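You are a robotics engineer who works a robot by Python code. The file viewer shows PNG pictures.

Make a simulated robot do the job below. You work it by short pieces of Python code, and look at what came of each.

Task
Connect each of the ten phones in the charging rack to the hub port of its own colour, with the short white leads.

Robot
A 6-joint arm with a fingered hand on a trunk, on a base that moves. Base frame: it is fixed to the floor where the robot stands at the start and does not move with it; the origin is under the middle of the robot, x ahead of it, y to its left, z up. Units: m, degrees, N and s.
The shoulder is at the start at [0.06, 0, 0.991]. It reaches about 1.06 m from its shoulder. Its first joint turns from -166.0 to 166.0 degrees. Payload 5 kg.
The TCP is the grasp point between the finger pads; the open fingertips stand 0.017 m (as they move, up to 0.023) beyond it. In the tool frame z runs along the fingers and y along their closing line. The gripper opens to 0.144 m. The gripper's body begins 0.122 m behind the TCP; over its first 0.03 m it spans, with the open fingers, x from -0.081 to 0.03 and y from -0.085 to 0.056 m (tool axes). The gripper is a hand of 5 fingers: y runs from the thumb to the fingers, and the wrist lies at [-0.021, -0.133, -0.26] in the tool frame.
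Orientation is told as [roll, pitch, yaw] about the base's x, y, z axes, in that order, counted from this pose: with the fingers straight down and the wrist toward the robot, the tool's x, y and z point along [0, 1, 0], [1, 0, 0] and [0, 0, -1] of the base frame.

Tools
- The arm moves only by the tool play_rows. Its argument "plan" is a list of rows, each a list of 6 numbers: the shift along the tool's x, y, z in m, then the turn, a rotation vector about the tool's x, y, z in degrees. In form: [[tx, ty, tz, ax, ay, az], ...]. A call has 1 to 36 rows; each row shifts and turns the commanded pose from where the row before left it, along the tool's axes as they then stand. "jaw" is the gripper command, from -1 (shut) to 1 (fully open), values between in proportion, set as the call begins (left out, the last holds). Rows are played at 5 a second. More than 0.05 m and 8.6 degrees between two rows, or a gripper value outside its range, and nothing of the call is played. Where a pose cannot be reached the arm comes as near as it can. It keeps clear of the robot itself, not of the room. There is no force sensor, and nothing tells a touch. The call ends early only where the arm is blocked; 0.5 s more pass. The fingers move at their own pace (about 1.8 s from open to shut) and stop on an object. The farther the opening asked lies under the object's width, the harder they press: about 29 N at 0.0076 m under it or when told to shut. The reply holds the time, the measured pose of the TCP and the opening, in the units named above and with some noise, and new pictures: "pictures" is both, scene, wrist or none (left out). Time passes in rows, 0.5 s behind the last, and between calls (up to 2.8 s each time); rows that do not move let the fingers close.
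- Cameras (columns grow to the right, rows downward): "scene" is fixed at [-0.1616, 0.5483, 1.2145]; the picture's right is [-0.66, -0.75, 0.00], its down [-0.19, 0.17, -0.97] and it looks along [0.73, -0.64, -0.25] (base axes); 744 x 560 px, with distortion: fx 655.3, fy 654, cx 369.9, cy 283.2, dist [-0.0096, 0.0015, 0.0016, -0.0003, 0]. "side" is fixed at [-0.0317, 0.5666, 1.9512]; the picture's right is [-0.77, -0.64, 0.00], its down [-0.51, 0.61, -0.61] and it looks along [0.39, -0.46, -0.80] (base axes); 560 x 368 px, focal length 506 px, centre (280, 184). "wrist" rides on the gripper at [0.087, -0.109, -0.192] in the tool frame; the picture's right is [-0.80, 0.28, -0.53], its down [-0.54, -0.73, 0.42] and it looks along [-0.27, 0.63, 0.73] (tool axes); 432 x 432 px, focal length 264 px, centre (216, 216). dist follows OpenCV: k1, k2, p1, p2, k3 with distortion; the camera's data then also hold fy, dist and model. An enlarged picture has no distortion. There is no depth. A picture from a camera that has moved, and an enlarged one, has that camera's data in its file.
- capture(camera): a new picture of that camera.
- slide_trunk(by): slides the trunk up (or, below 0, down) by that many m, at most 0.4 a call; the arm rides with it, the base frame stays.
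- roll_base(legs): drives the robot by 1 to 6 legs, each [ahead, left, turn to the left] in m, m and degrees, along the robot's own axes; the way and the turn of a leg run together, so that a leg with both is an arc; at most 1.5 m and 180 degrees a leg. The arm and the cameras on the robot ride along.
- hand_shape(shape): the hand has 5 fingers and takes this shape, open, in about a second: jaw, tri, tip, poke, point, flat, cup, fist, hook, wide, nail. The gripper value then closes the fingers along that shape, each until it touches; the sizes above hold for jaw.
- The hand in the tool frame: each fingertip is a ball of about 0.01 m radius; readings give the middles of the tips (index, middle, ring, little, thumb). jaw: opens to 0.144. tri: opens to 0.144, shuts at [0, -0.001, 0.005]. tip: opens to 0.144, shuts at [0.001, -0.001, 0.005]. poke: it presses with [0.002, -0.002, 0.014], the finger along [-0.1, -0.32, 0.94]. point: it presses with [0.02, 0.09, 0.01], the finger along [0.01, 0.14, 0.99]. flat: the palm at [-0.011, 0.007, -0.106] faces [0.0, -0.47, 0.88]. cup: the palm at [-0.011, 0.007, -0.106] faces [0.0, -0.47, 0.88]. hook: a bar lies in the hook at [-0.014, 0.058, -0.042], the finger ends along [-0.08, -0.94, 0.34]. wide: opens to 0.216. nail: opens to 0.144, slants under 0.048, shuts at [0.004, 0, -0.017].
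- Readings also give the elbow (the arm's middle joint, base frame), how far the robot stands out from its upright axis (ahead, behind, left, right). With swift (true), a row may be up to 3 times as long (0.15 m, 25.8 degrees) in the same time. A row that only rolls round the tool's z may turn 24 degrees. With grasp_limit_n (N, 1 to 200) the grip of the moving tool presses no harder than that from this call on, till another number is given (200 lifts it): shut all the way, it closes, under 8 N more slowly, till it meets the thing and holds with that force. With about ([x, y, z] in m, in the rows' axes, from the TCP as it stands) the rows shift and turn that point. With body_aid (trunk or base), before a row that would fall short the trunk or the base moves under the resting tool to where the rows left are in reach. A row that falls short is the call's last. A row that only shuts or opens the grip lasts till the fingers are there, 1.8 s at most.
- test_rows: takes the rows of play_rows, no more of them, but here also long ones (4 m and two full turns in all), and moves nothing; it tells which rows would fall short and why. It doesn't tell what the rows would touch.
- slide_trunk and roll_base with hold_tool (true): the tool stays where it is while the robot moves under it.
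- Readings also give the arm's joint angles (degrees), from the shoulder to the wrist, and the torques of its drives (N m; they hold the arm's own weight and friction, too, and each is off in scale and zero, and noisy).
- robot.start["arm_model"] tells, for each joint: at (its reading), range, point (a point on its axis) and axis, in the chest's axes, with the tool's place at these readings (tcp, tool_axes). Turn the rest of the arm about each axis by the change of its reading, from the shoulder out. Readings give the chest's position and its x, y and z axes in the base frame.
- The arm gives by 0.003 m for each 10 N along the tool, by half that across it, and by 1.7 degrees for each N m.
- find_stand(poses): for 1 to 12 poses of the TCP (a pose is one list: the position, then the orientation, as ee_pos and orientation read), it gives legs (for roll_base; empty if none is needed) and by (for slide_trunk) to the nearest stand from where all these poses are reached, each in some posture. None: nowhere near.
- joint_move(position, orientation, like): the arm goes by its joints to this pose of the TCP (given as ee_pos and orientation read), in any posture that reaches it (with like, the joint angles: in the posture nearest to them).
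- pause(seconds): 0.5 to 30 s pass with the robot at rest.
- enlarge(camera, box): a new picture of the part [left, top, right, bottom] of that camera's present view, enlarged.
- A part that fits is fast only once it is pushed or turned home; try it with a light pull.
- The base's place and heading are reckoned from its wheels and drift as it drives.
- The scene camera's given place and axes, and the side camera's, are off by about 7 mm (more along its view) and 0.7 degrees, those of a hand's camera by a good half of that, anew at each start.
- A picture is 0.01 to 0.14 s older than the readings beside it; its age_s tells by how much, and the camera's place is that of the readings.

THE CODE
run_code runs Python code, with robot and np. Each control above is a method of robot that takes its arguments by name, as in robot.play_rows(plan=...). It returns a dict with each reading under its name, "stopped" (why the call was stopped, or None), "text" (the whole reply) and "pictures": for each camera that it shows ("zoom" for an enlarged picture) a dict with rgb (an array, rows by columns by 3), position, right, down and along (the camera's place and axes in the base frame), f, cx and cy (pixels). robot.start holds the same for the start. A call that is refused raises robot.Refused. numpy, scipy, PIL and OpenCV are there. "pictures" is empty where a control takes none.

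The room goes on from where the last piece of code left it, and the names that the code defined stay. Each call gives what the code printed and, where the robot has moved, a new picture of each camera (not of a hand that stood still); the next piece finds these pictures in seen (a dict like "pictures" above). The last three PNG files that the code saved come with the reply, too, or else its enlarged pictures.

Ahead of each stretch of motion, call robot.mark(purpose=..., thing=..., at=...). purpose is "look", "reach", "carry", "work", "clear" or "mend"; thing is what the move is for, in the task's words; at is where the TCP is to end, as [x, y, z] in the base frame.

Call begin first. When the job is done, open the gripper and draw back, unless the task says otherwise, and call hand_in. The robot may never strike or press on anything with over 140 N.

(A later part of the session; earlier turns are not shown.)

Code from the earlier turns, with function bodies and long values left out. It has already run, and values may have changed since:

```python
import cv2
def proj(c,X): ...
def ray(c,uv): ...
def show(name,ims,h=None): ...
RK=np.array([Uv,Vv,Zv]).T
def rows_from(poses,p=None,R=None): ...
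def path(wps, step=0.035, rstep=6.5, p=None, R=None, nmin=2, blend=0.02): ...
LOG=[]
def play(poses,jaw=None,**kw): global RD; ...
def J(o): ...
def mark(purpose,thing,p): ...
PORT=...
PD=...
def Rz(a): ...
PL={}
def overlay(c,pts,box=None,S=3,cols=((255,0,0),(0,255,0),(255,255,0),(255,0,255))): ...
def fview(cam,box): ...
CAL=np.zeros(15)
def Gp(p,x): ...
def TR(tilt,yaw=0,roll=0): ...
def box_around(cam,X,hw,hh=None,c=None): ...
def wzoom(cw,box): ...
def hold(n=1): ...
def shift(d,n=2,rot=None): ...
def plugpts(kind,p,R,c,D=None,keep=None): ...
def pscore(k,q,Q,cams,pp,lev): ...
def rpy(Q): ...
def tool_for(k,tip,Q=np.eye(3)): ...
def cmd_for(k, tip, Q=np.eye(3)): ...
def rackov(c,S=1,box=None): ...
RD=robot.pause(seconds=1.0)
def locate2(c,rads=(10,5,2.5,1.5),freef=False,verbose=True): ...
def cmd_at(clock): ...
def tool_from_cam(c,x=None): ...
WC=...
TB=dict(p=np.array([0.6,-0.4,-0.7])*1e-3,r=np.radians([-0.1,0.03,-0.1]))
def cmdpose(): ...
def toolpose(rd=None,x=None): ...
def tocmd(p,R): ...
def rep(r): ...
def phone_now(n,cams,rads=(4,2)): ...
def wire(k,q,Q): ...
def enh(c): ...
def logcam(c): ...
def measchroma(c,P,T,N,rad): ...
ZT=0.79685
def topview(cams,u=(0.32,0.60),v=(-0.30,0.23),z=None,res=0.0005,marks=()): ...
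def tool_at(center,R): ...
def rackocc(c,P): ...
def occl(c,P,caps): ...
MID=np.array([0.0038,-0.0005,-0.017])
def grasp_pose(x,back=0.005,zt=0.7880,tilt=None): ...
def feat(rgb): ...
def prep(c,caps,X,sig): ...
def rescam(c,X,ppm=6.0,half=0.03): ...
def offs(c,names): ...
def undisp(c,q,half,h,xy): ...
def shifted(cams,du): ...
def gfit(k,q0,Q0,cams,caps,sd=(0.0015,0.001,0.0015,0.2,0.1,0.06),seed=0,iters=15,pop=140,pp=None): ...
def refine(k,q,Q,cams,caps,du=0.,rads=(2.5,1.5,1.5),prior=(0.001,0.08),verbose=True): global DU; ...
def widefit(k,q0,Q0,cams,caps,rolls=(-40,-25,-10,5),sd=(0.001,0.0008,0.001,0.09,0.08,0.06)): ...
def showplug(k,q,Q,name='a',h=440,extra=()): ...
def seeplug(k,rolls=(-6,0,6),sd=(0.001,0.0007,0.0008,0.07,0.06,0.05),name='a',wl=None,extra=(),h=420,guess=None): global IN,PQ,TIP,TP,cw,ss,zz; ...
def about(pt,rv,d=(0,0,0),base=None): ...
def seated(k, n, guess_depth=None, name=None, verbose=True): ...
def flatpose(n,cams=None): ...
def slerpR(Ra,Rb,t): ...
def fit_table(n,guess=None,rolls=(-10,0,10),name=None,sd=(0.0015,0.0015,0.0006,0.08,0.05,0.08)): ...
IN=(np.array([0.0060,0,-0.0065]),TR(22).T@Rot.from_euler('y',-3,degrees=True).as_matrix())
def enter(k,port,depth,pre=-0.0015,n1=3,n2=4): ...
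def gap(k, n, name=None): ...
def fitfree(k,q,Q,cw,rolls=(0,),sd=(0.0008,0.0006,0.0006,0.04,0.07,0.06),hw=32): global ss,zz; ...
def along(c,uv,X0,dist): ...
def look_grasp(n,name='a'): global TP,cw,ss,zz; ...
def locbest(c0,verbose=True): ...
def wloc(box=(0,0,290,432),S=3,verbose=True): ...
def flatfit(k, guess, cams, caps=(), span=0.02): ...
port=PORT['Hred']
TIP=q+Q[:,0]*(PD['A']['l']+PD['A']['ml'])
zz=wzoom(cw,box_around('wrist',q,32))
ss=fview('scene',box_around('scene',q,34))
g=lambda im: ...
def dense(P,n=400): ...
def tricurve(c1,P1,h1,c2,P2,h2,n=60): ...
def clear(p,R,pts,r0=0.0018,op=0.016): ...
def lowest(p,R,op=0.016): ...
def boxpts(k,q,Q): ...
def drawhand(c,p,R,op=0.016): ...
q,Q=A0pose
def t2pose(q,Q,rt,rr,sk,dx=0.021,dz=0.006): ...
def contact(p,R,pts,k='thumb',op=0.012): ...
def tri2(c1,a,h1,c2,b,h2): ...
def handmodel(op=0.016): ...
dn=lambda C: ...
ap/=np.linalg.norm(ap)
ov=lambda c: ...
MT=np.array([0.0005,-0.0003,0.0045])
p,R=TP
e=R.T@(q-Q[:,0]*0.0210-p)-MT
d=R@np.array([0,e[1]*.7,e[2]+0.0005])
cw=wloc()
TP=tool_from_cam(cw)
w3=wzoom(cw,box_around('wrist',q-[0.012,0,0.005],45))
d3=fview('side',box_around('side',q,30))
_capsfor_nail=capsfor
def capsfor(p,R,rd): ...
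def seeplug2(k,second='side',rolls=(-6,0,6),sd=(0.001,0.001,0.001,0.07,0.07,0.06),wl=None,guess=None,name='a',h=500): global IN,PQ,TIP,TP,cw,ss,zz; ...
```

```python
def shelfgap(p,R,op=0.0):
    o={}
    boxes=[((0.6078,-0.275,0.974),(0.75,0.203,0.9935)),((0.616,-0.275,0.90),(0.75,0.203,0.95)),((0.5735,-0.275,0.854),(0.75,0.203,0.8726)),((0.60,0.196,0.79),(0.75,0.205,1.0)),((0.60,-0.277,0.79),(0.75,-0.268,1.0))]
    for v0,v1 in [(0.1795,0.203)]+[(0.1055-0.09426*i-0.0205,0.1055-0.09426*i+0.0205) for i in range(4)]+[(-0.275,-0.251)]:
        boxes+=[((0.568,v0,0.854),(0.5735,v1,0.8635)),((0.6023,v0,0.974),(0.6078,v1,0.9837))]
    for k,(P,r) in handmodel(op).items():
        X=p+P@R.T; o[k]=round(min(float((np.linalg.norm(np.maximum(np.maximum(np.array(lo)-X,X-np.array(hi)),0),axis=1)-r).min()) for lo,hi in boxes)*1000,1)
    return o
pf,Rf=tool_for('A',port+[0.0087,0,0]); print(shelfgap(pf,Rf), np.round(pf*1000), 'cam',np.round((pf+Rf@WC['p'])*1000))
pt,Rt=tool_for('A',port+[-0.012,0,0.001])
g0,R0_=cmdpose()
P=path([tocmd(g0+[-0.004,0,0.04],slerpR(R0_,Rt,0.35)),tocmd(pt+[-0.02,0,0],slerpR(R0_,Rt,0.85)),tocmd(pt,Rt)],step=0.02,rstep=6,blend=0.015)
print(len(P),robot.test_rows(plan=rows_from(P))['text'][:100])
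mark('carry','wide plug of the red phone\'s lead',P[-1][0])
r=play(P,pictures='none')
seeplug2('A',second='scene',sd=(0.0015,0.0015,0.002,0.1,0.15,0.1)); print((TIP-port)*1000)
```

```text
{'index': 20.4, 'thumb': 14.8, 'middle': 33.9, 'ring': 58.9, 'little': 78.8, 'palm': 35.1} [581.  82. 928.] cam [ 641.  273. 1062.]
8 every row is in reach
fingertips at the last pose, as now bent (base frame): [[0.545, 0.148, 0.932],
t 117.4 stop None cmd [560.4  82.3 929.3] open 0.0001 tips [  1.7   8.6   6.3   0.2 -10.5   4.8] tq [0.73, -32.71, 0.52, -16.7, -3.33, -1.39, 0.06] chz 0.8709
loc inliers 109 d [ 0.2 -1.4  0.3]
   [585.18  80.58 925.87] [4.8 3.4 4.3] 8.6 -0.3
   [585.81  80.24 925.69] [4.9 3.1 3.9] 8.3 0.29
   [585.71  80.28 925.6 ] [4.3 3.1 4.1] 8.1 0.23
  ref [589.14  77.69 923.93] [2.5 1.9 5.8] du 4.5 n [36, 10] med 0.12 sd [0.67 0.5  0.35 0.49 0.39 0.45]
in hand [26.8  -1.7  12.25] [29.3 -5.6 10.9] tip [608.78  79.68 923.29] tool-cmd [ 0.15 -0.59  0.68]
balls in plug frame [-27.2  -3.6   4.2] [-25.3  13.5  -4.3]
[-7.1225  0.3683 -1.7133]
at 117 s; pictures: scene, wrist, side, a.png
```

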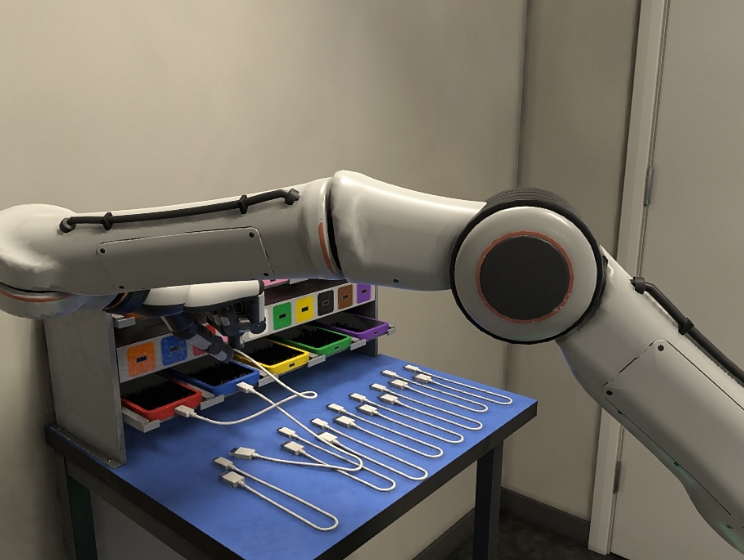

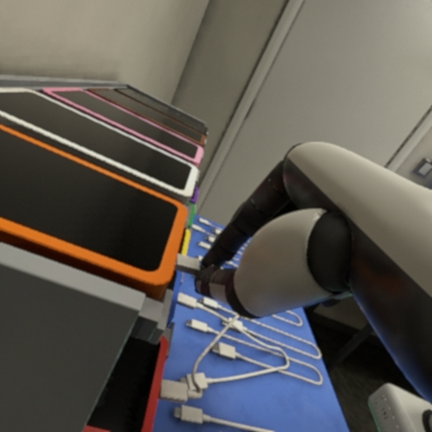

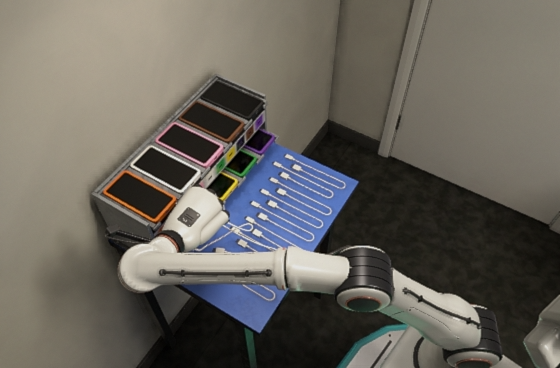

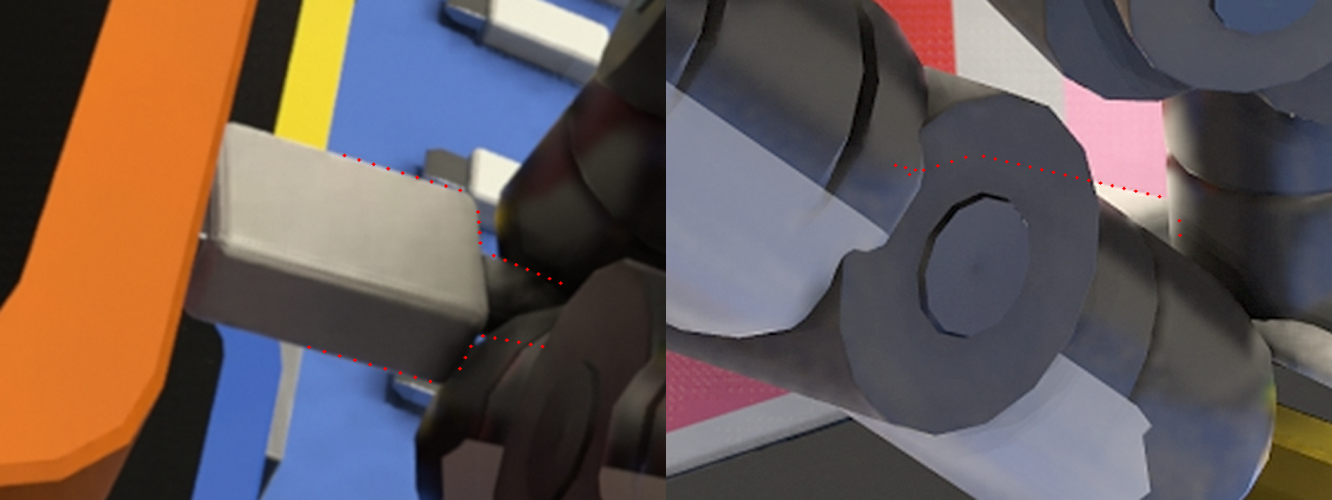

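```python
from scipy.spatial.transform import Rotation as Rot
IN=(np.array([22.55,-0.97,8.68])/1000, TR(15).T@Rot.from_euler('xyz',[27.7,-4.3,5.0],degrees=True).as_matrix())
p,R=TP; q,Q=p+R@IN[0],R@IN[1]
zz=wzoom(cw,box_around('wrist',q,24))
im=(255*(zz['rgb']/255.)**0.6).astype(np.uint8); im=cv2.resize(im,None,fx=2,fy=2,interpolation=cv2.INTER_CUBIC)
for uv in proj(zz,plugpts('A',q,Q,zz)[0]): cv2.circle(im,(int(uv[0]*2+1),int(uv[1]*2+1)),2,(255,0,0),-1)
show('a',[im])
```

```text
at 117 s; pictures: a.png
```

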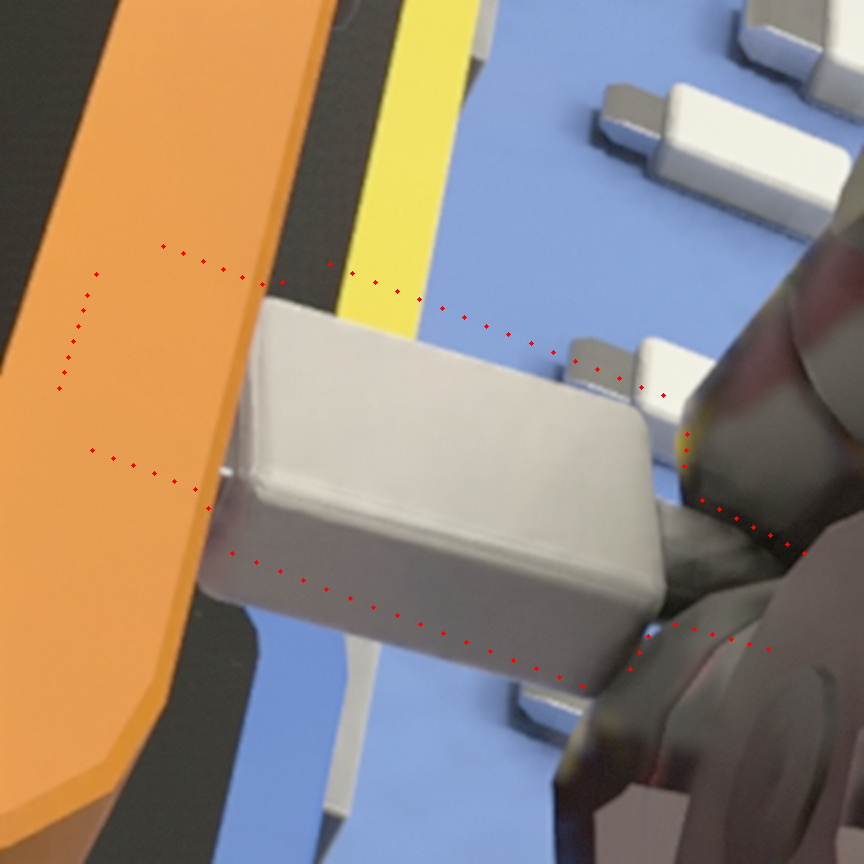

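```python
for i,(c,rd) in enumerate(LOG):
    if rd['clock']<20: continue
    f=np.array(rd['fingertips'])*1000; t=rd['joint torques']
    p_=Gp(c['p']@RK,CAL)+TB['p']; R_=RK.T@c['R']
    print(i,round(rd['clock'],1),rd['shape'],np.round(p_*1000,1),'tilt',round(np.degrees(np.arcsin(R_[0,2])),0),'op',rd['opening'],f[0],f[4],'t6',t[5])
```

```text
5 21.0 nail [547.8 154.6 822. ] tilt 22.0 op 0.025 [  4.5  21.5 -15.4] [  2.9 -23.8 -17.7] t6 -0.41
6 22.7 nail [559.4 153.4 796. ] tilt 22.0 op 0.0251 [  3.2  23.6 -16.4] [  3.4 -23.5 -17.6] t6 -0.27
7 23.3 nail [559.4 153.4 792.5] tilt 22.0 op 0.0251 [  3.2  23.6 -16.4] [  3.4 -23.5 -17.6] t6 -0.33
8 25.0 nail [559.4 153.4 792.5] tilt 22.0 op 0.0049 [  5.3  12.3 -16.3] [  2.4 -15.9 -18.8] t6 -0.02
9 27.0 nail [559.4 153.4 788.5] tilt 22.0 op 0.0171 [  4.7  18.3 -17. ] [  3.9 -19.  -18.5] t6 -0.18
10 27.7 nail [559.4 153.4 788.5] tilt 22.0 op 0.0064 [  5.2  12.9 -15.4] [  4.  -15.5 -18.1] t6 0.01
11 29.0 nail [545.4 153.4 808.6] tilt 22.0 op 0.0058 [  4.5  11.8 -16. ] [  3.3 -15.4 -18. ] t6 -0.27
12 29.8 nail [545.4 153.4 808.6] tilt 22.0 op 0.0054 [  4.5  11.8 -16. ] [  3.4 -14.7 -17.5] t6 -0.31
13 31.4 nail [548.3 153.5 858.7] tilt 24.0 op 0.0048 [  4.5  11.8 -16. ] [  3.4 -14.7 -17.5] t6 -0.65
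14 34.0 nail [555.9 153.3 859.5] tilt 25.0 op 0.0044 [  4.7  12.2 -14.5] [  4.4 -15.1 -17.1] t6 -0.88
15 35.4 nail [550.9 153.3 859.5] tilt 25.0 op 0.0031 [  4.7  12.2 -14.5] [  4.9 -14.9 -17.5] t6 -0.5
16 36.6 nail [550.3 152.6 859. ] tilt 19.0 op 0.0031 [  4.7  12.2 -14.5] [  4.9 -14.9 -17.5] t6 -0.55
17 38.3 nail [556.6 153.  858.7] tilt 19.0 op 0.0023 [  6.8  12.9 -14.5] [  3.1 -14.2 -17. ] t6 -1.98
18 41.3 nail [559.  148.3 796.3] tilt 21.0 op 0.0028 [  4.9  11.3 -16.5] [ -0.7 -15.4 -17.3] t6 -0.31
19 43.2 nail [559.  148.3 796.3] tilt 21.0 op 0.0203 [  4.3  20.8 -14.6] [  2.9 -20.3 -18.3] t6 -0.32
20 44.6 nail [553.1 147.  788. ] tilt 22.0 op 0.0206 [  4.3  20.  -15.7] [  2.9 -20.3 -18.3] t6 0.0
21 45.9 nail [553.1 147.  788. ] tilt 22.0 op 0.008 [  4.6  11.5 -17.4] [  4.4 -16.7 -19.3] t6 -0.15
22 47.5 nail [545.1 148.  806.1] tilt 22.0 op 0.0053 [  5.1  11.3 -16.6] [  4.1 -14.2 -18. ] t6 -0.23
23 50.0 nail [546.7 156.8 857.4] tilt 15.0 op 0.0044 [  5.1  11.3 -16.6] [  4.1 -14.2 -18. ] t6 -0.63
24 51.8 nail [554.1 157.1 857. ] tilt 15.0 op 0.004 [  5.1  11.3 -16.6] [  3.5 -14.6 -18.2] t6 -1.32
25 52.6 nail [556.1 157.1 857. ] tilt 15.0 op 0.003 [  5.1  11.3 -16.6] [  2.9 -14.8 -17.8] t6 -1.92
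26 53.7 nail [557.6 157.1 857. ] tilt 15.0 op 0.0014 [  4.7   9.6 -15.9] [  2.5 -14.3 -17.5] t6 -2.28
27 54.7 nail [557.4 157.6 857.8] tilt 14.0 op 0.0011 [  4.7   9.6 -15.9] [  2.7 -14.4 -17.1] t6 -2.17
28 55.9 nail [562.5 157.6 857.8] tilt 14.0 op 0.001 [  4.7   9.6 -15.9] [  1.5 -14.5 -17.7] t6 -2.32
29 56.5 nail [563.5 157.6 857.8] tilt 14.0 op 0.001 [  4.7   9.6 -15.9] [  1.5 -14.5 -17.7] t6 -2.95
30 57.7 nail [557.6 157.6 857.8] tilt 14.0 op 0.0007 [  4.7   9.6 -15.9] [  3.2 -13.5 -17.1] t6 -0.56
31 59.5 nail [557.6 157.6 857.8] tilt 14.0 op 0.02 [  3.4  20.  -15.1] [  2.8 -21.5 -18.1] t6 -0.58
32 60.7 nail [531.6 158.6 887.8] tilt 14.0 op 0.02 [  3.4  20.  -15.1] [  2.8 -21.5 -18.1] t6 -0.57
33 63.4 nail [539.1  69.4 788. ] tilt 22.0 op 0.0197 [  3.3  20.1 -15.8] [  2.8 -21.5 -18.1] t6 0.11
34 65.7 nail [539.1  69.4 788. ] tilt 22.0 op 0.0054 [  4.9  11.6 -16. ] [  3.3 -14.9 -17.8] t6 0.1
35 67.2 nail [537.2  69.4 812.1] tilt 22.0 op 0.0046 [  5.2  11.6 -14.8] [  3.3 -14.9 -17.8] t6 -0.25
36 68.6 nail [549.6  58.2 858.3] tilt 22.0 op 0.0046 [  5.   12.1 -16.4] [  3.2 -14.6 -16.8] t6 -0.53
37 70.6 nail [557.2  58.  858.6] tilt 23.0 op 0.0045 [  5.3  12.3 -15.7] [  3.2 -14.6 -16.8] t6 -1.4
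38 71.6 nail [559.2  58.  858.5] tilt 23.0 op 0.0047 [  5.3  12.3 -15.7] [  1.9 -15.1 -17.4] t6 -1.75
39 72.9 nail [560.7  59.9 858.5] tilt 23.0 op 0.0046 [  5.3  12.3 -15.7] [  2.2 -14.3 -17.7] t6 -1.77
40 74.2 nail [562.7  59.6 858.8] tilt 23.0 op 0.0038 [  3.9  11.9 -14.5] [  1.9 -15.1 -16.7] t6 -2.5
41 75.3 nail [565.7  59.  859.4] tilt 23.0 op 0.0033 [  5.4  12.  -15. ] [  2.5 -13.9 -17. ] t6 -2.25
42 76.0 nail [567.5  59.  859.4] tilt 23.0 op 0.0033 [  5.4  12.  -15. ] [  1.5 -13.5 -17.2] t6 -2.9
43 77.3 nail [561.3  59.  859.4] tilt 23.0 op 0.0032 [  5.4  12.  -15. ] [  3.7 -15.1 -17. ] t6 -0.48
44 79.2 nail [562.3  59.  859.4] tilt 23.0 op 0.0256 [  3.5  22.3 -16.5] [  3.  -24.5 -18.2] t6 -0.54
45 80.4 nail [526.3  69.  899.4] tilt 23.0 op 0.0255 [  3.5  22.3 -16.5] [  3.  -24.5 -18.2] t6 -0.56
46 84.2 nail [524.3 179.  788.1] tilt 24.0 op 0.025 [  3.2  21.7 -15.6] [  3.  -24.5 -18.2] t6 -0.18
47 85.1 nail [524.3 179.  788.1] tilt 24.0 op 0.0096 [  5.7  12.6 -15.1] [  3.2 -17.9 -17.8] t6 0.04
48 86.7 nail [507.3 200.  792.1] tilt 24.0 op 0.0002 [  4.8   5.9 -16.3] [  3.8 -11.7 -17.8] t6 -0.15
49 88.0 nail [507.3 200.  792.1] tilt 24.0 op 0.0241 [  3.4  24.  -15.3] [  3.2 -24.6 -18.2] t6 -0.06
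50 89.6 nail [524.  236.  799.5] tilt 24.0 op 0.0241 [  3.4  24.  -15.3] [  3.2 -24.6 -18.2] t6 -0.29
51 90.8 nail [529.9 201.1 800.3] tilt 24.0 op 0.024 [  3.4  24.  -15.3] [  3.2 -24.6 -18.2] t6 -0.21
52 91.9 nail [533.4 198.1 788.1] tilt 23.0 op 0.0251 [  3.7  21.9 -15.9] [  3.8 -22.  -18. ] t6 -0.28
53 93.2 nail [533.4 198.1 788.1] tilt 23.0 op 0.011 [  4.4  14.6 -16.3] [  3.9 -19.2 -17.7] t6 -0.42
54 94.7 nail [521.4 198.1 808.1] tilt 24.0 op 0.0079 [  4.2  13.8 -15.2] [  2.8 -16.7 -17.9] t6 -0.25
55 96.3 nail [513.4 198.1 820.1] tilt 22.0 op 0.0074 [  4.5  12.8 -15.1] [  2.8 -16.7 -17.9] t6 -0.17
56 98.9 nail [581.1  78.9 920. ] tilt 27.0 op 0.0065 [  4.5  12.8 -15.1] [  2.3 -17.1 -17.5] t6 -0.89
57 100.5 nail [598.9  79.2 919.8] tilt 28.0 op 0.0068 [  4.5  12.8 -15.1] [  2.3 -17.1 -17.5] t6 -1.86
58 102.2 nail [602.1  79.3 919. ] tilt 29.0 op 0.0001 [  5.9   5.2 -17. ] [ -0.4  -7.6 -20.1] t6 -0.96
59 106.4 nail [525. 100. 900.] tilt 31.0 op 0.0163 [  3.8  18.9 -15.6] [  2.6 -19.6 -16.6] t6 -0.51
60 109.2 tip [508.9  85.  881.5] tilt 54.0 op 0.0284 [ 1.1 22.7  6.1] [  0.5 -26.8   5. ] t6 0.12
61 110.9 tip [528.5  95.  856.5] tilt 48.0 op 0.0127 [ 1.1 15.   5.1] [ -0.2 -16.6   3.6] t6 0.12
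62 112.1 tip [539.1  93.2 844.2] tilt 48.0 op 0.0132 [ 1.7 15.5  5.5] [ -0.2 -16.6   3.6] t6 0.06
63 112.7 tip [540.3  92.3 843.1] tilt 48.0 op 0.0132 [ 1.7 15.5  5.5] [ -0.2 -16.6   3.6] t6 0.02
64 114.0 tip [540.3  92.3 843.1] tilt 48.0 op 0.0001 [1.9 9.2 6.7] [ -0.2 -10.7   4.6] t6 0.16
65 115.1 tip [527.9  96.1 855.5] tilt 48.0 op 0.0001 [2.4 9.8 6.9] [ -0.2 -10.7   4.6] t6 0.19
66 117.4 tip [560.4  82.3 929.3] tilt 11.0 op 0.0001 [1.7 8.6 6.3] [  0.2 -10.5   4.8] t6 -1.39
at 117 s; pictures: none, as the robot has not moved
```

```python
Rl=TR(6,4,-8)
g0,R0_=cmdpose()
pl=np.array([0.455,0.192,ZT+0.0125+0.0055])
mark('mend','wide plug of the red phone\'s lead',tocmd(pl,Rl)[0])
P=path([tocmd(np.array([0.525,0.125,0.925]),slerpR(R0_,Rl,0.4)),tocmd(np.array([0.468,0.188,0.885]),Rl),tocmd(pl+[0,0,0.012],Rl)],step=0.025,rstep=6,blend=0.025)
print(len(P),robot.test_rows(plan=rows_from(P))['text'][:60])
r=play(P,pictures='none')
seeplug2('A',second='scene',rolls=(-10,0,10),sd=(0.002,0.002,0.002,0.1,0.15,0.12))
s1=fview('scene',box_around('scene',np.array([0.48,0.13,0.83]),120)); show('b',[enh(s1)],800)
```

```text
9 every row is in reach
fingertips at the last pose, as now be
t 119.6 stop None cmd [455.  192.  826.8] open 0.0001 tips [  1.9   8.4   6.6   0.2 -10.5   4.8] tq [2.11, -28.02, 0.48, -16.06, -2.48, -0.17, -0.05] chz 0.8709
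loc inliers 293 d [ 0.9 -1.   0.4]
   [479.65 192.99 818.97] [22.   3.9 15.2] 28.7 0.19
   [479.53 192.96 818.97] [22.5  3.7 15.3] 28.1 0.07
   [479.39 193.16 819.19] [22.2  3.7 15.5] 28.0 -0.1
  ref [479.5  193.15 819.22] [22.2  3.6 15.5] du 0.01 n [65, 0] med 0.14 sd [0.32 0.3  0.42 0.35 0.37 0.26]
in hand [22.67 -1.44 11.14] [28.2 -6.9 11.7] tip [498.49 198.41 817.96] tool-cmd [ 0.89 -0.8   1.25]
balls in plug frame [-22.7  -3.9   4.1] [-20.8  13.3  -3.9]
at 120 s; pictures: scene, wrist, side, a.png, b.png
```

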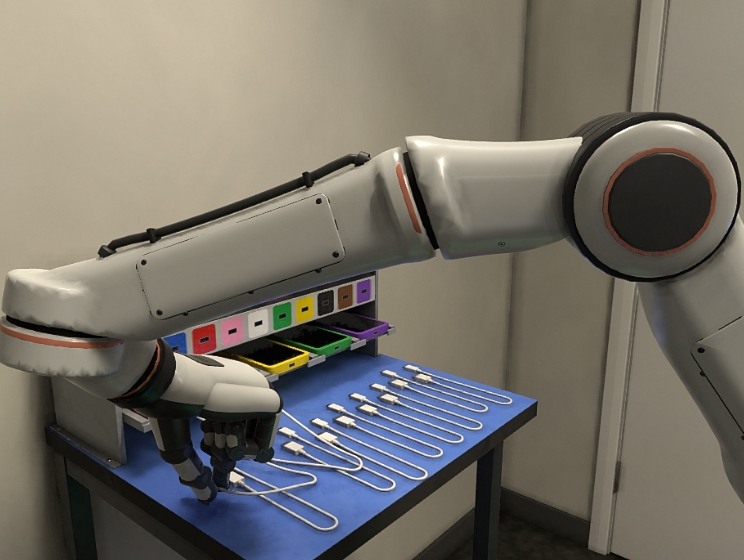

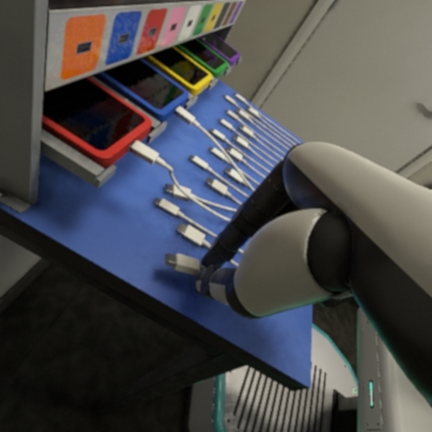

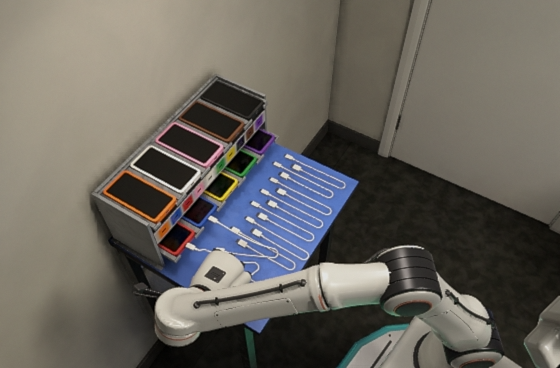

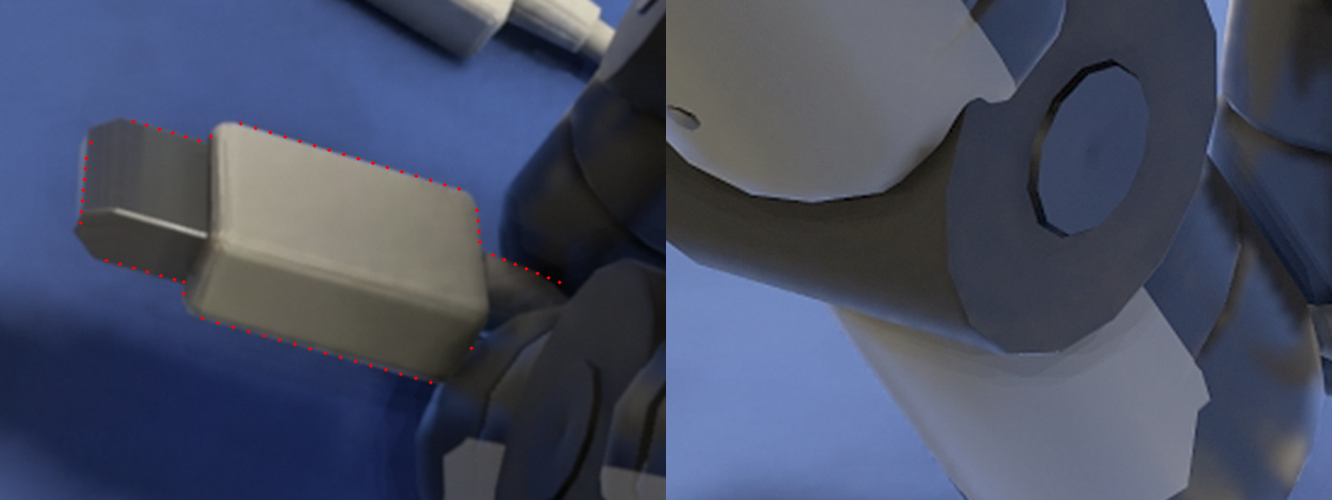

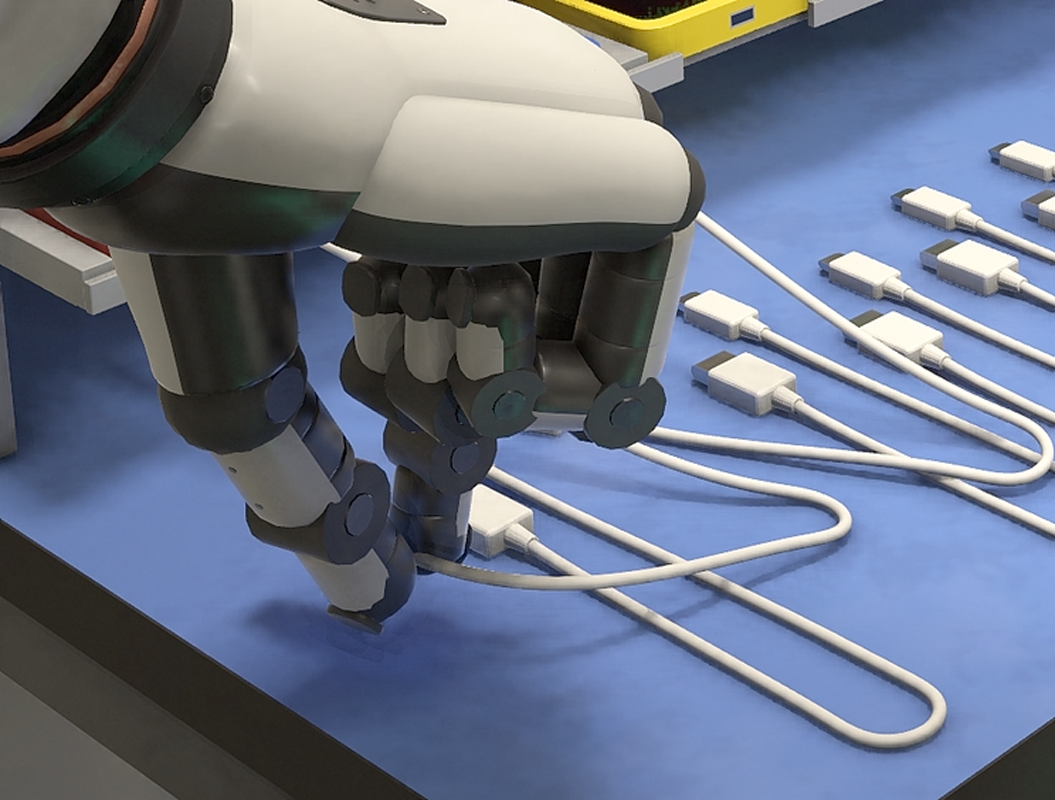

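```python
p,R=TP; f=np.array(RD['fingertips'])
sn=fview('scene',box_around('scene',p+R@f[4],22)); show('c',[(255*(sn['rgb']/255.)**0.55).astype(np.uint8)],700); sn_TP=(TP,f)
r=play(shift([0,0,-0.0115],3),pictures='none')
g0,R0_=cmdpose()
P=hold(1)+path([tocmd(g0+[0,0,0.015],R0_),tocmd(g0+[0.005,0,0.045],TR(16,8,0))],step=0.015,nmin=4,blend=0.01)
r=play(P,jaw=J(0.02),pictures='none')
r=robot.hand_shape(shape='nail'); RD=r; SHAPE='nail'; print(r['stopped'])
cw=wloc(); TP=tool_from_cam(cw)
s1=fview('scene',box_around('scene',np.array([0.48,0.13,0.83]),120)); show('b',[enh(s1)],800)
show('a',topview([cw],u=(0.38,0.58),v=(0.05,0.23),res=0.0003))
```

```text
t 120.6 stop None cmd [455.  192.  815.3] open 0.0001 tips [  1.9   8.4   6.6   0.2 -10.5   4.8] tq [1.3, -27.43, 0.69, -15.2, -2.35, -0.13, 0.09] chz 0.871
t 122.7 stop None cmd [460.  192.  860.3] open 0.0232 tips [  0.6  19.9   4.8   0.5 -21.5   3.2] tq [1.08, -24.53, 0.48, -17.22, -2.44, -0.45, 0.0] chz 0.8709
None
loc inliers 327 d [ 0.1 -1.4 -0. ]
at 126 s; pictures: scene, wrist, side, c.png, b.png, a.png
```

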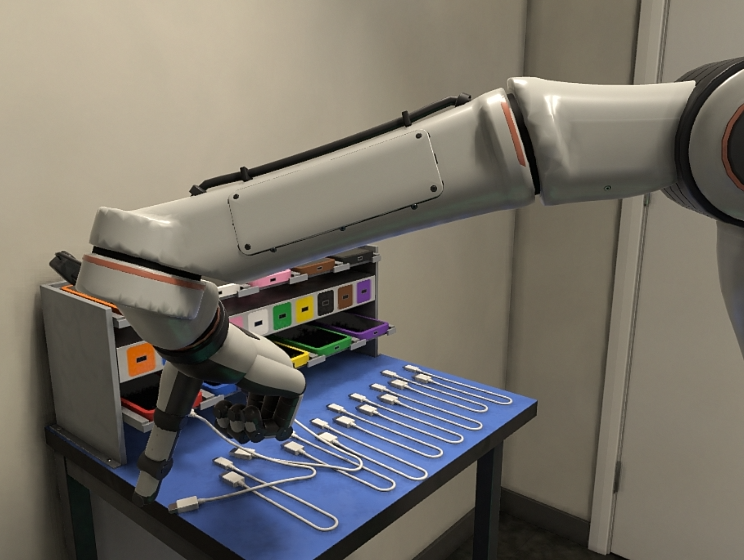

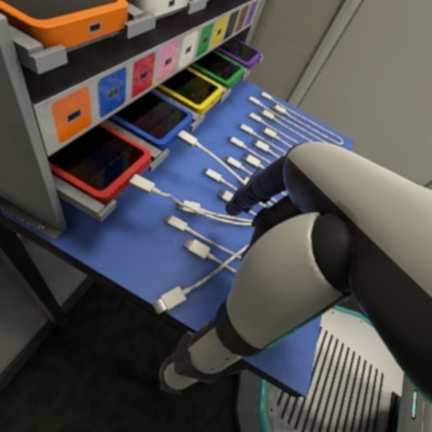

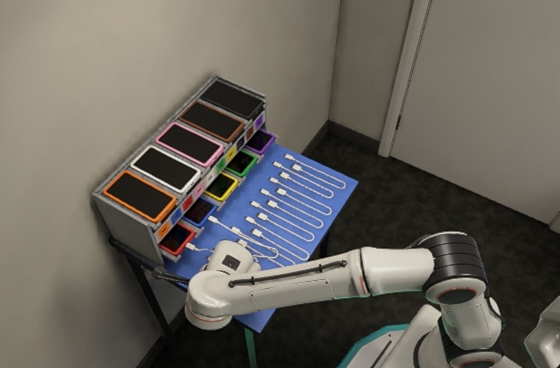

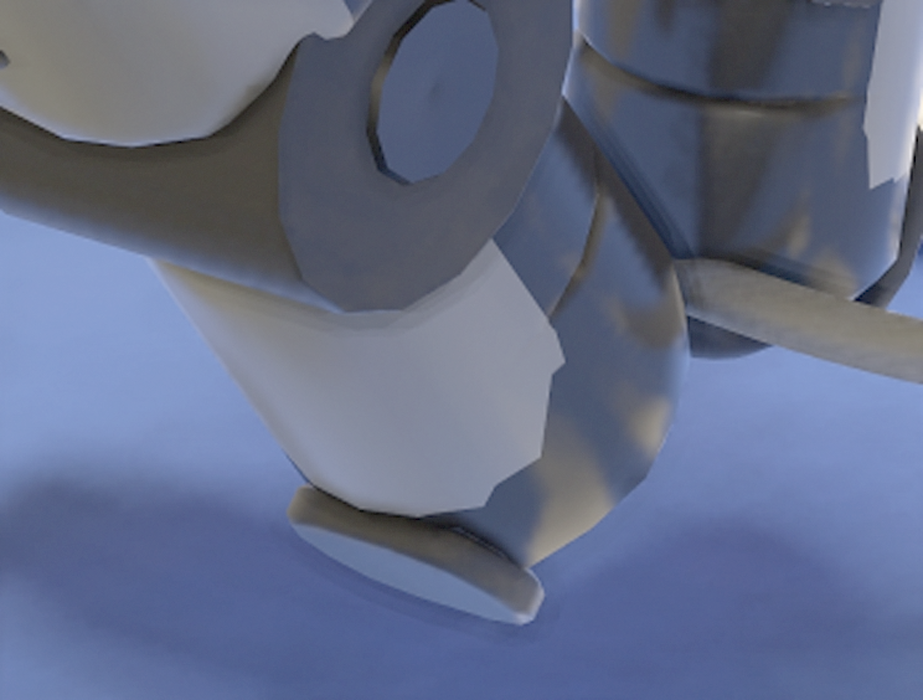

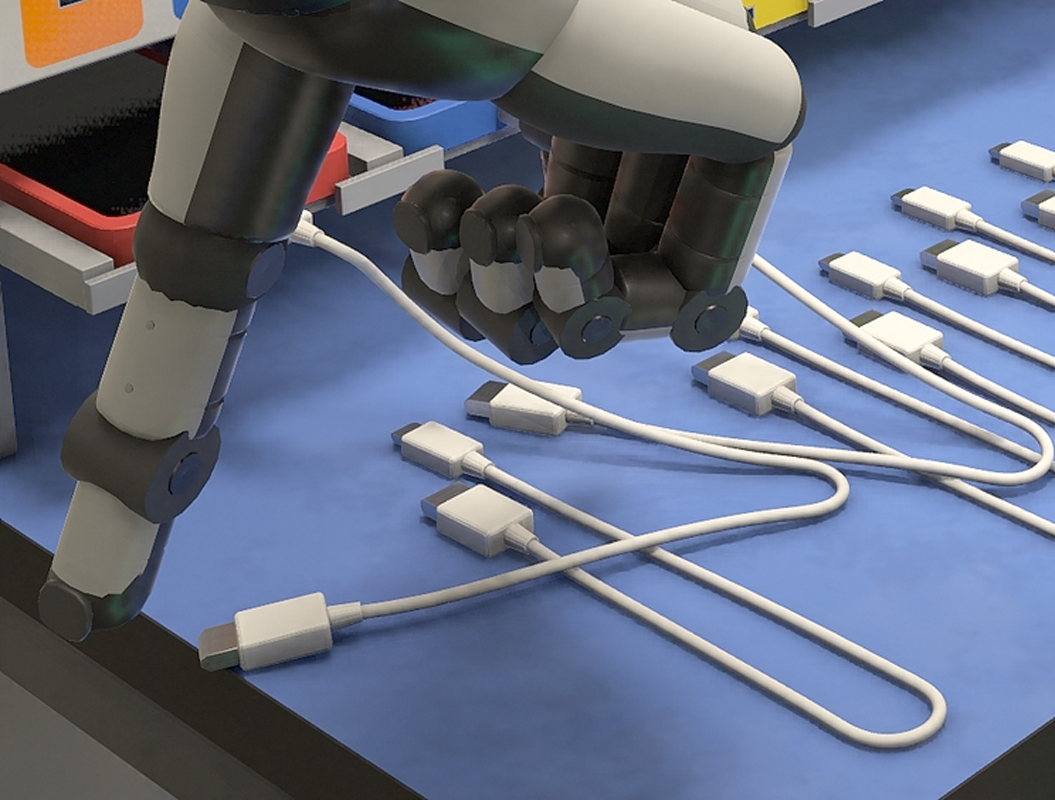

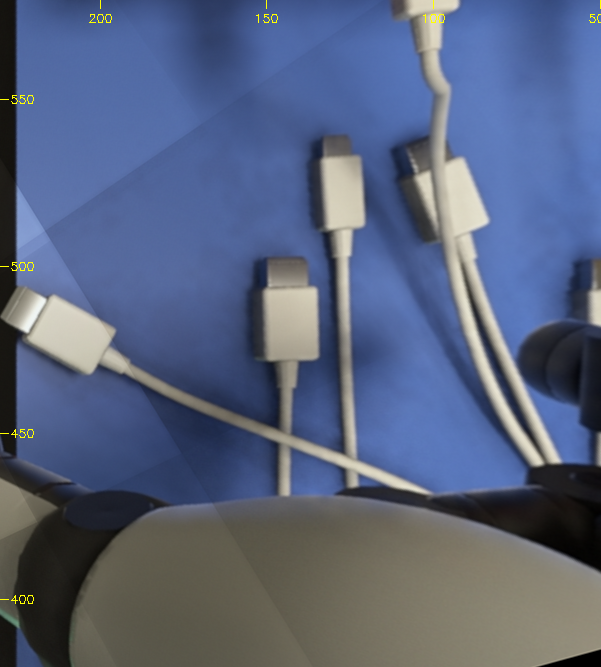

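```python
(p_,R_),f=sn_TP; sc_=sn['rgb'].shape[0]/700
ball=p_+R_@f[4]; print('ball px',proj(sn,ball)/sc_, 'px/mm',sn['f']/np.linalg.norm(ball-sn['p'])/1000/sc_)
def onx(uv,x):
    d=R_.T@ray(sn,np.array(uv)*sc_); o=R_.T@(sn['p']-p_); return o+d*(x-o[0])/d[0]
print('disc centre',(onx((410,572),f[4][0])-f[4])*1000,'IP',(onx((432,92),f[4][0]-0.0135)-f[4])*1000)
v_=R_.T@ray(sn,np.array((410,572))*sc_); print('view (tool)',v_)
for a in (30,40,50,60):
    n=np.array([0,-np.sin(np.radians(a)),np.cos(np.radians(a))]); print(a,'aspect',abs(n@v_))
q=np.r_[0.479,0.209,ZT+0.004]
z1=wzoom(cw,box_around('wrist',q,32)); s2=fview('scene',box_around('scene',q,34))
x=flatfit('A',[0.479,0.209,np.radians(62)],[z1,s2],(),span=0.008); PL['A0']=x
for n in ('A1','C1','A2'):
    q=np.r_[PL[n][:2],ZT+0.004]; print(n,end=' ')
    PL[n]=flatfit(n[0],PL[n],[wzoom(cw,box_around('wrist',q,32)),fview('scene',box_around('scene',q,34))],(),span=0.008)
```

```text
ball px [475.2585 366.3591] px/mm 16.88754025621915
disc centre [-0.     -5.9586 10.1124] IP [-13.5    -10.7941 -33.5362]
view (tool) [0.6008 0.4467 0.663 ]
30 aspect 0.3507778616768012
40 aspect 0.2207063648387798
50 aspect 0.0839288167879416
60 aspect 0.05539886589096763
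flat [480.2 209.6] 61.8 66.1
A1 flat [483.  144.6] 1.4 75.7
C1 flat [522.3 128.2] 3.3 75.2
A2 flat [520.1  97.1] 21.8 67.6
at 134 s; pictures: 1237_zoom.png, 1238_zoom.png, 1239_zoom.png
```

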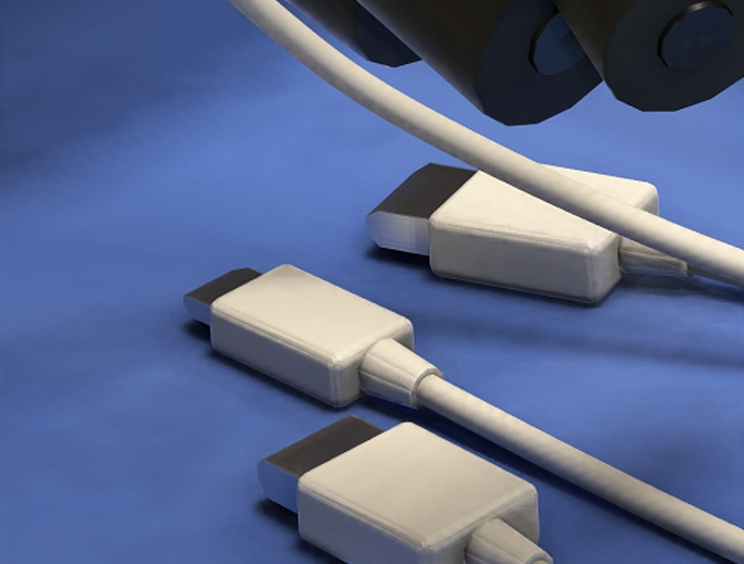

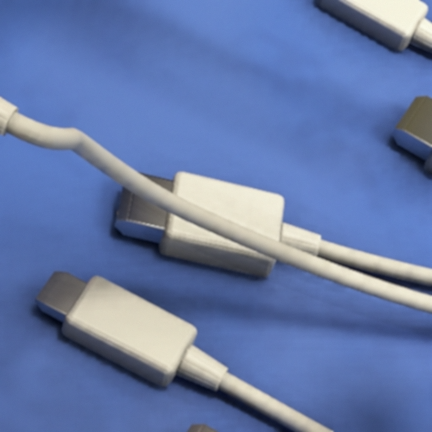

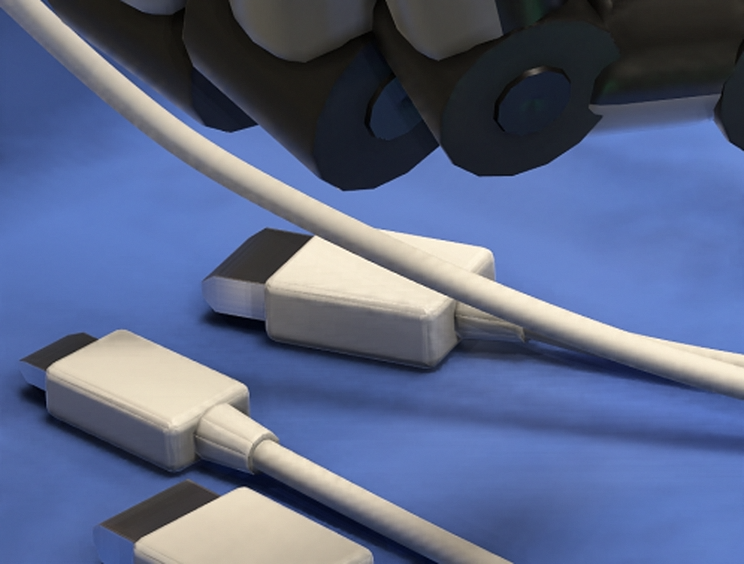

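```python
x=PL['A0']; c=np.r_[x[:2],0]-0.0055*Rz(x[2])[:,0]
g,Rg=grasp_pose([c[0],c[1],np.radians(54)],back=0,tilt=22,zt=0.7890)
print(np.round(g*1000,1),clear(g,Rg,rd,0,op=.024),lowest(g,Rg))
P=path([tocmd(g+[0,0,0.045],Rg)],rstep=6,nmin=8); P+=path([tocmd(g,Rg)],p=P[-1][0],R=P[-1][1],step=0.012,nmin=4)
t=robot.test_rows(plan=rows_from(P))['text']; print(len(P),t[:80])
if t.startswith('every'):
    mark('reach','wide plug of the red phone\'s lead',P[-1][0])
    r=play(P,jaw=J(0.024),grasp_limit_n=8,pictures='none')
    cw=wloc(); TP=tool_from_cam(cw); p,R=TP; print((p-cmdpose()[0])*1000)
    q=np.r_[x[:2],ZT+0.004]; z1=wzoom(cw,box_around('wrist',q,40))
    x=flatfit('A',x,[z1],capsfor(p,R,RD),span=0.004)
    print('pinch in plug frame',Rz(x[2]).T@(p+R@MID-np.r_[x[:2],ZT+.004])*1000)
    show('a',[overlay(z1,[plugpts('A',np.r_[x[:2],ZT+.004],Rz(x[2]),z1)[0][::2]],[0,0,432,432],1)],600)
```

```text
Traceback (most recent call last):
  File "code135", line 3, in <module>
    print(np.round(g*1000,1),clear(g,Rg,rd,0,op=.024),lowest(g,Rg))
                             ~~~~~^^^^^^^^^^^^^^^^^^^
  File "code116", line 15, in clear
    return {k:round(float((np.linalg.norm((p+P@R.T)[:,None]-pts[None],axis=2)-r[:,None]).min()-r0)*1000,1) for k,(P,r) in handmodel(op).items()}
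                                                            ~~~^^^^^^
KeyError: None
at 134 s; pictures: none, as the robot has not moved
```

```python
RPLUG=boxpts('C',PORT['Pred']-[.011,0,0],np.eye(3))
print(np.round(g*1000,1),clear(g,Rg,RPLUG,0,op=.024),lowest(g,Rg))
P=path([tocmd(g+[0,0,0.045],Rg)],rstep=6,nmin=8); P+=path([tocmd(g,Rg)],p=P[-1][0],R=P[-1][1],step=0.012,nmin=4)
t=robot.test_rows(plan=rows_from(P))['text']; print(len(P),t[:80])
if t.startswith('every'):
    mark('reach','wide plug of the red phone\'s lead',P[-1][0])
    r=play(P,jaw=J(0.024),grasp_limit_n=8,pictures='none')
    cw=wloc(); TP=tool_from_cam(cw); p,R=TP; print((p-cmdpose()[0])*1000)
    q=np.r_[x[:2],ZT+0.004]; z1=wzoom(cw,box_around('wrist',q,40))
    x=flatfit('A',x,[z1],capsfor(p,R,RD),span=0.004)
    print('pinch in plug frame',Rz(x[2]).T@(p+R@MID-np.r_[x[:2],ZT+.004])*1000)
    show('a',[overlay(z1,[plugpts('A',np.r_[x[:2],ZT+.004],Rz(x[2]),z1)[0][::2]],[0,0,432,432],1)],600)
```

```text
[479.7 206.8 789. ] {'index': 13.7, 'thumb': 109.9, 'middle': 39.6, 'ring': 62.1, 'little': 90.9, 'palm': 36.6} {'index': -2.3, 'thumb': -2.6, 'middle': 9.0, 'ring': 11.2, 'little': 15.1, 'palm': 60.3}
13 every row is in reach
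fingertips at the last pose, as now bent (base frame): [[0
t 139.0 stop None cmd [479.7 206.8 789. ] open 0.0255 tips [  4.1  22.7 -16.1   3.5 -22.8 -17.4] tq [0.13, -19.07, 0.05, -16.59, -1.3, -0.41, -0.13] chz 0.871
loc inliers 58 d [-3.  -2.8  0.4]
[-1.6248 -0.5548  2.4877]
flat [478.4 210. ] 60.9 28.2
pinch in plug frame [-6.4559 -0.6379  7.7888]
at 139 s; pictures: scene, wrist, side, a.png
```

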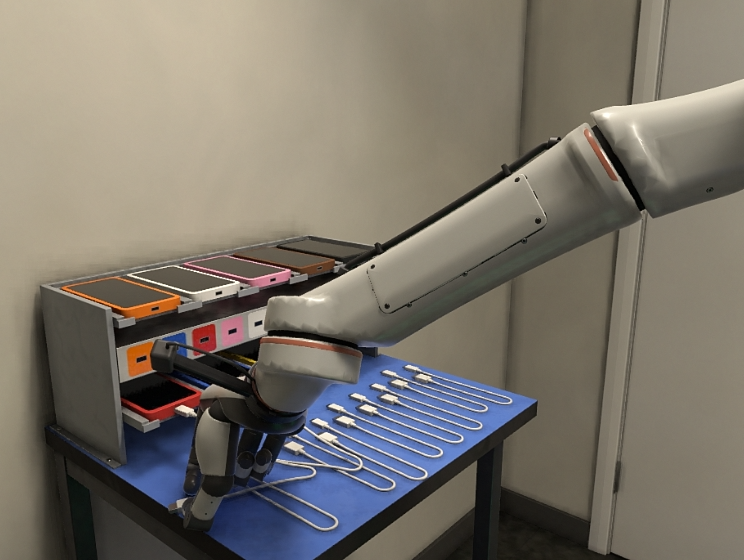

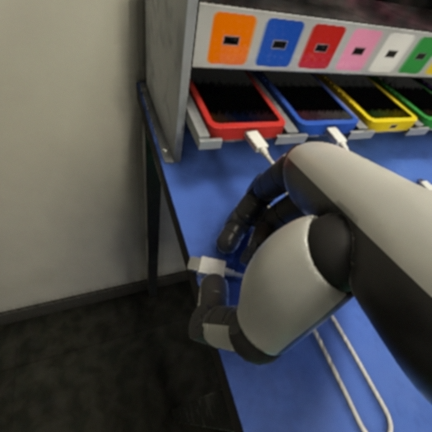

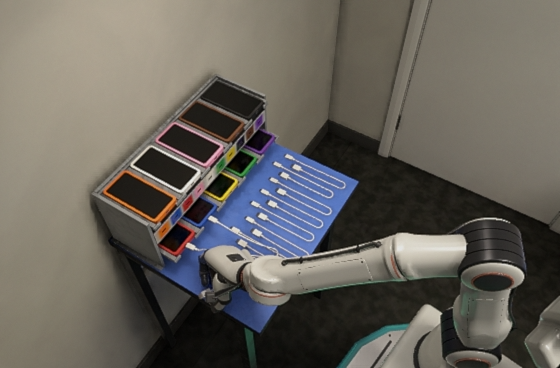

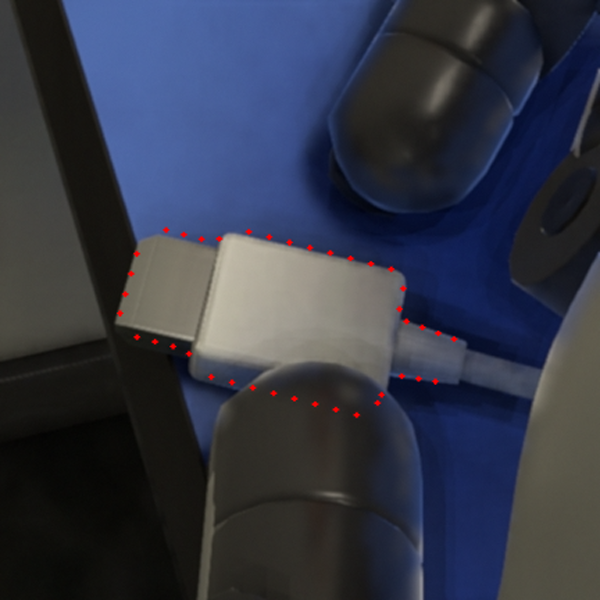

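```python
r=play(hold(3),jaw=-1,grasp_limit_n=10,pictures='none')
print(r['opening'])
g0,R0_=cmdpose()
a=PL['A1']; ga,Ra=grasp_pose(a,back=0.003,tilt=22,zt=0.7915)
P=path([tocmd(g0+[0,0,0.012],R0_),tocmd(g0+[0,-0.012,0.022],TR(22,42)),tocmd(ga+[0,0,0.017],Ra)],step=0.012,rstep=7,blend=0.006)
mark('carry','wide plug of the red phone\'s lead',P[-1][0]); print(len(P))
r=play(P,pictures='none')
IN=(MID+TR(22).T@np.array([0.006,0,-0.0115]),TR(22).T)
seeplug2('A',second='scene',rolls=(-25,-10,0,8),sd=(0.001,0.001,0.0015,0.09,0.08,0.08))
s1=fview('scene',box_around('scene',np.array([0.47,0.13,0.82]),90)); show('b',[enh(s1)],800)
```

```text
t 140.1 stop None cmd [479.7 206.8 789. ] open 0.0137 tips [  4.3  15.3 -16.8   3.2 -18.1 -18.3] tq [0.66, -18.87, 0.54, -16.88, -1.5, -0.68, -0.03] chz 0.8709
0.0137
9
t 142.4 stop None cmd [482.9 144.1 808.5] open 0.0096 tips [  3.5  13.9 -16.    3.1 -17.  -17.8] tq [0.75, -23.9, -0.1, -16.72, -2.53, -0.08, -0.05] chz 0.8709
loc inliers 225 d [ 0.  -1.7  0.6]
   [486.58 145.49 818.73] [-5.2  3.8  8.8] 17.1 -0.08
   [486.63 145.61 818.8 ] [-3.5  2.8  8.8] 15.3 0.06
   [486.99 145.68 818.99] [-2.7  2.1  9.5] 14.4 0.3
  ref [487.31 145.44 818.49] [-4.7  2.4 10.3] du 0.51 n [45, 28] med 0.17 sd [0.13 0.06 0.09 0.61 0.3  0.24]
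in hand [ 7.66 -0.28 -6.57] [-3.9  9.3  8.9] tip [506.72 148.98 817.68] tool-cmd [-0.2   0.97  1.03]
balls in plug frame [ -9.8 -13.4   5.6] [-6.1 17.  10. ]
at 142 s; pictures: scene, wrist, side, a.png, b.png
```

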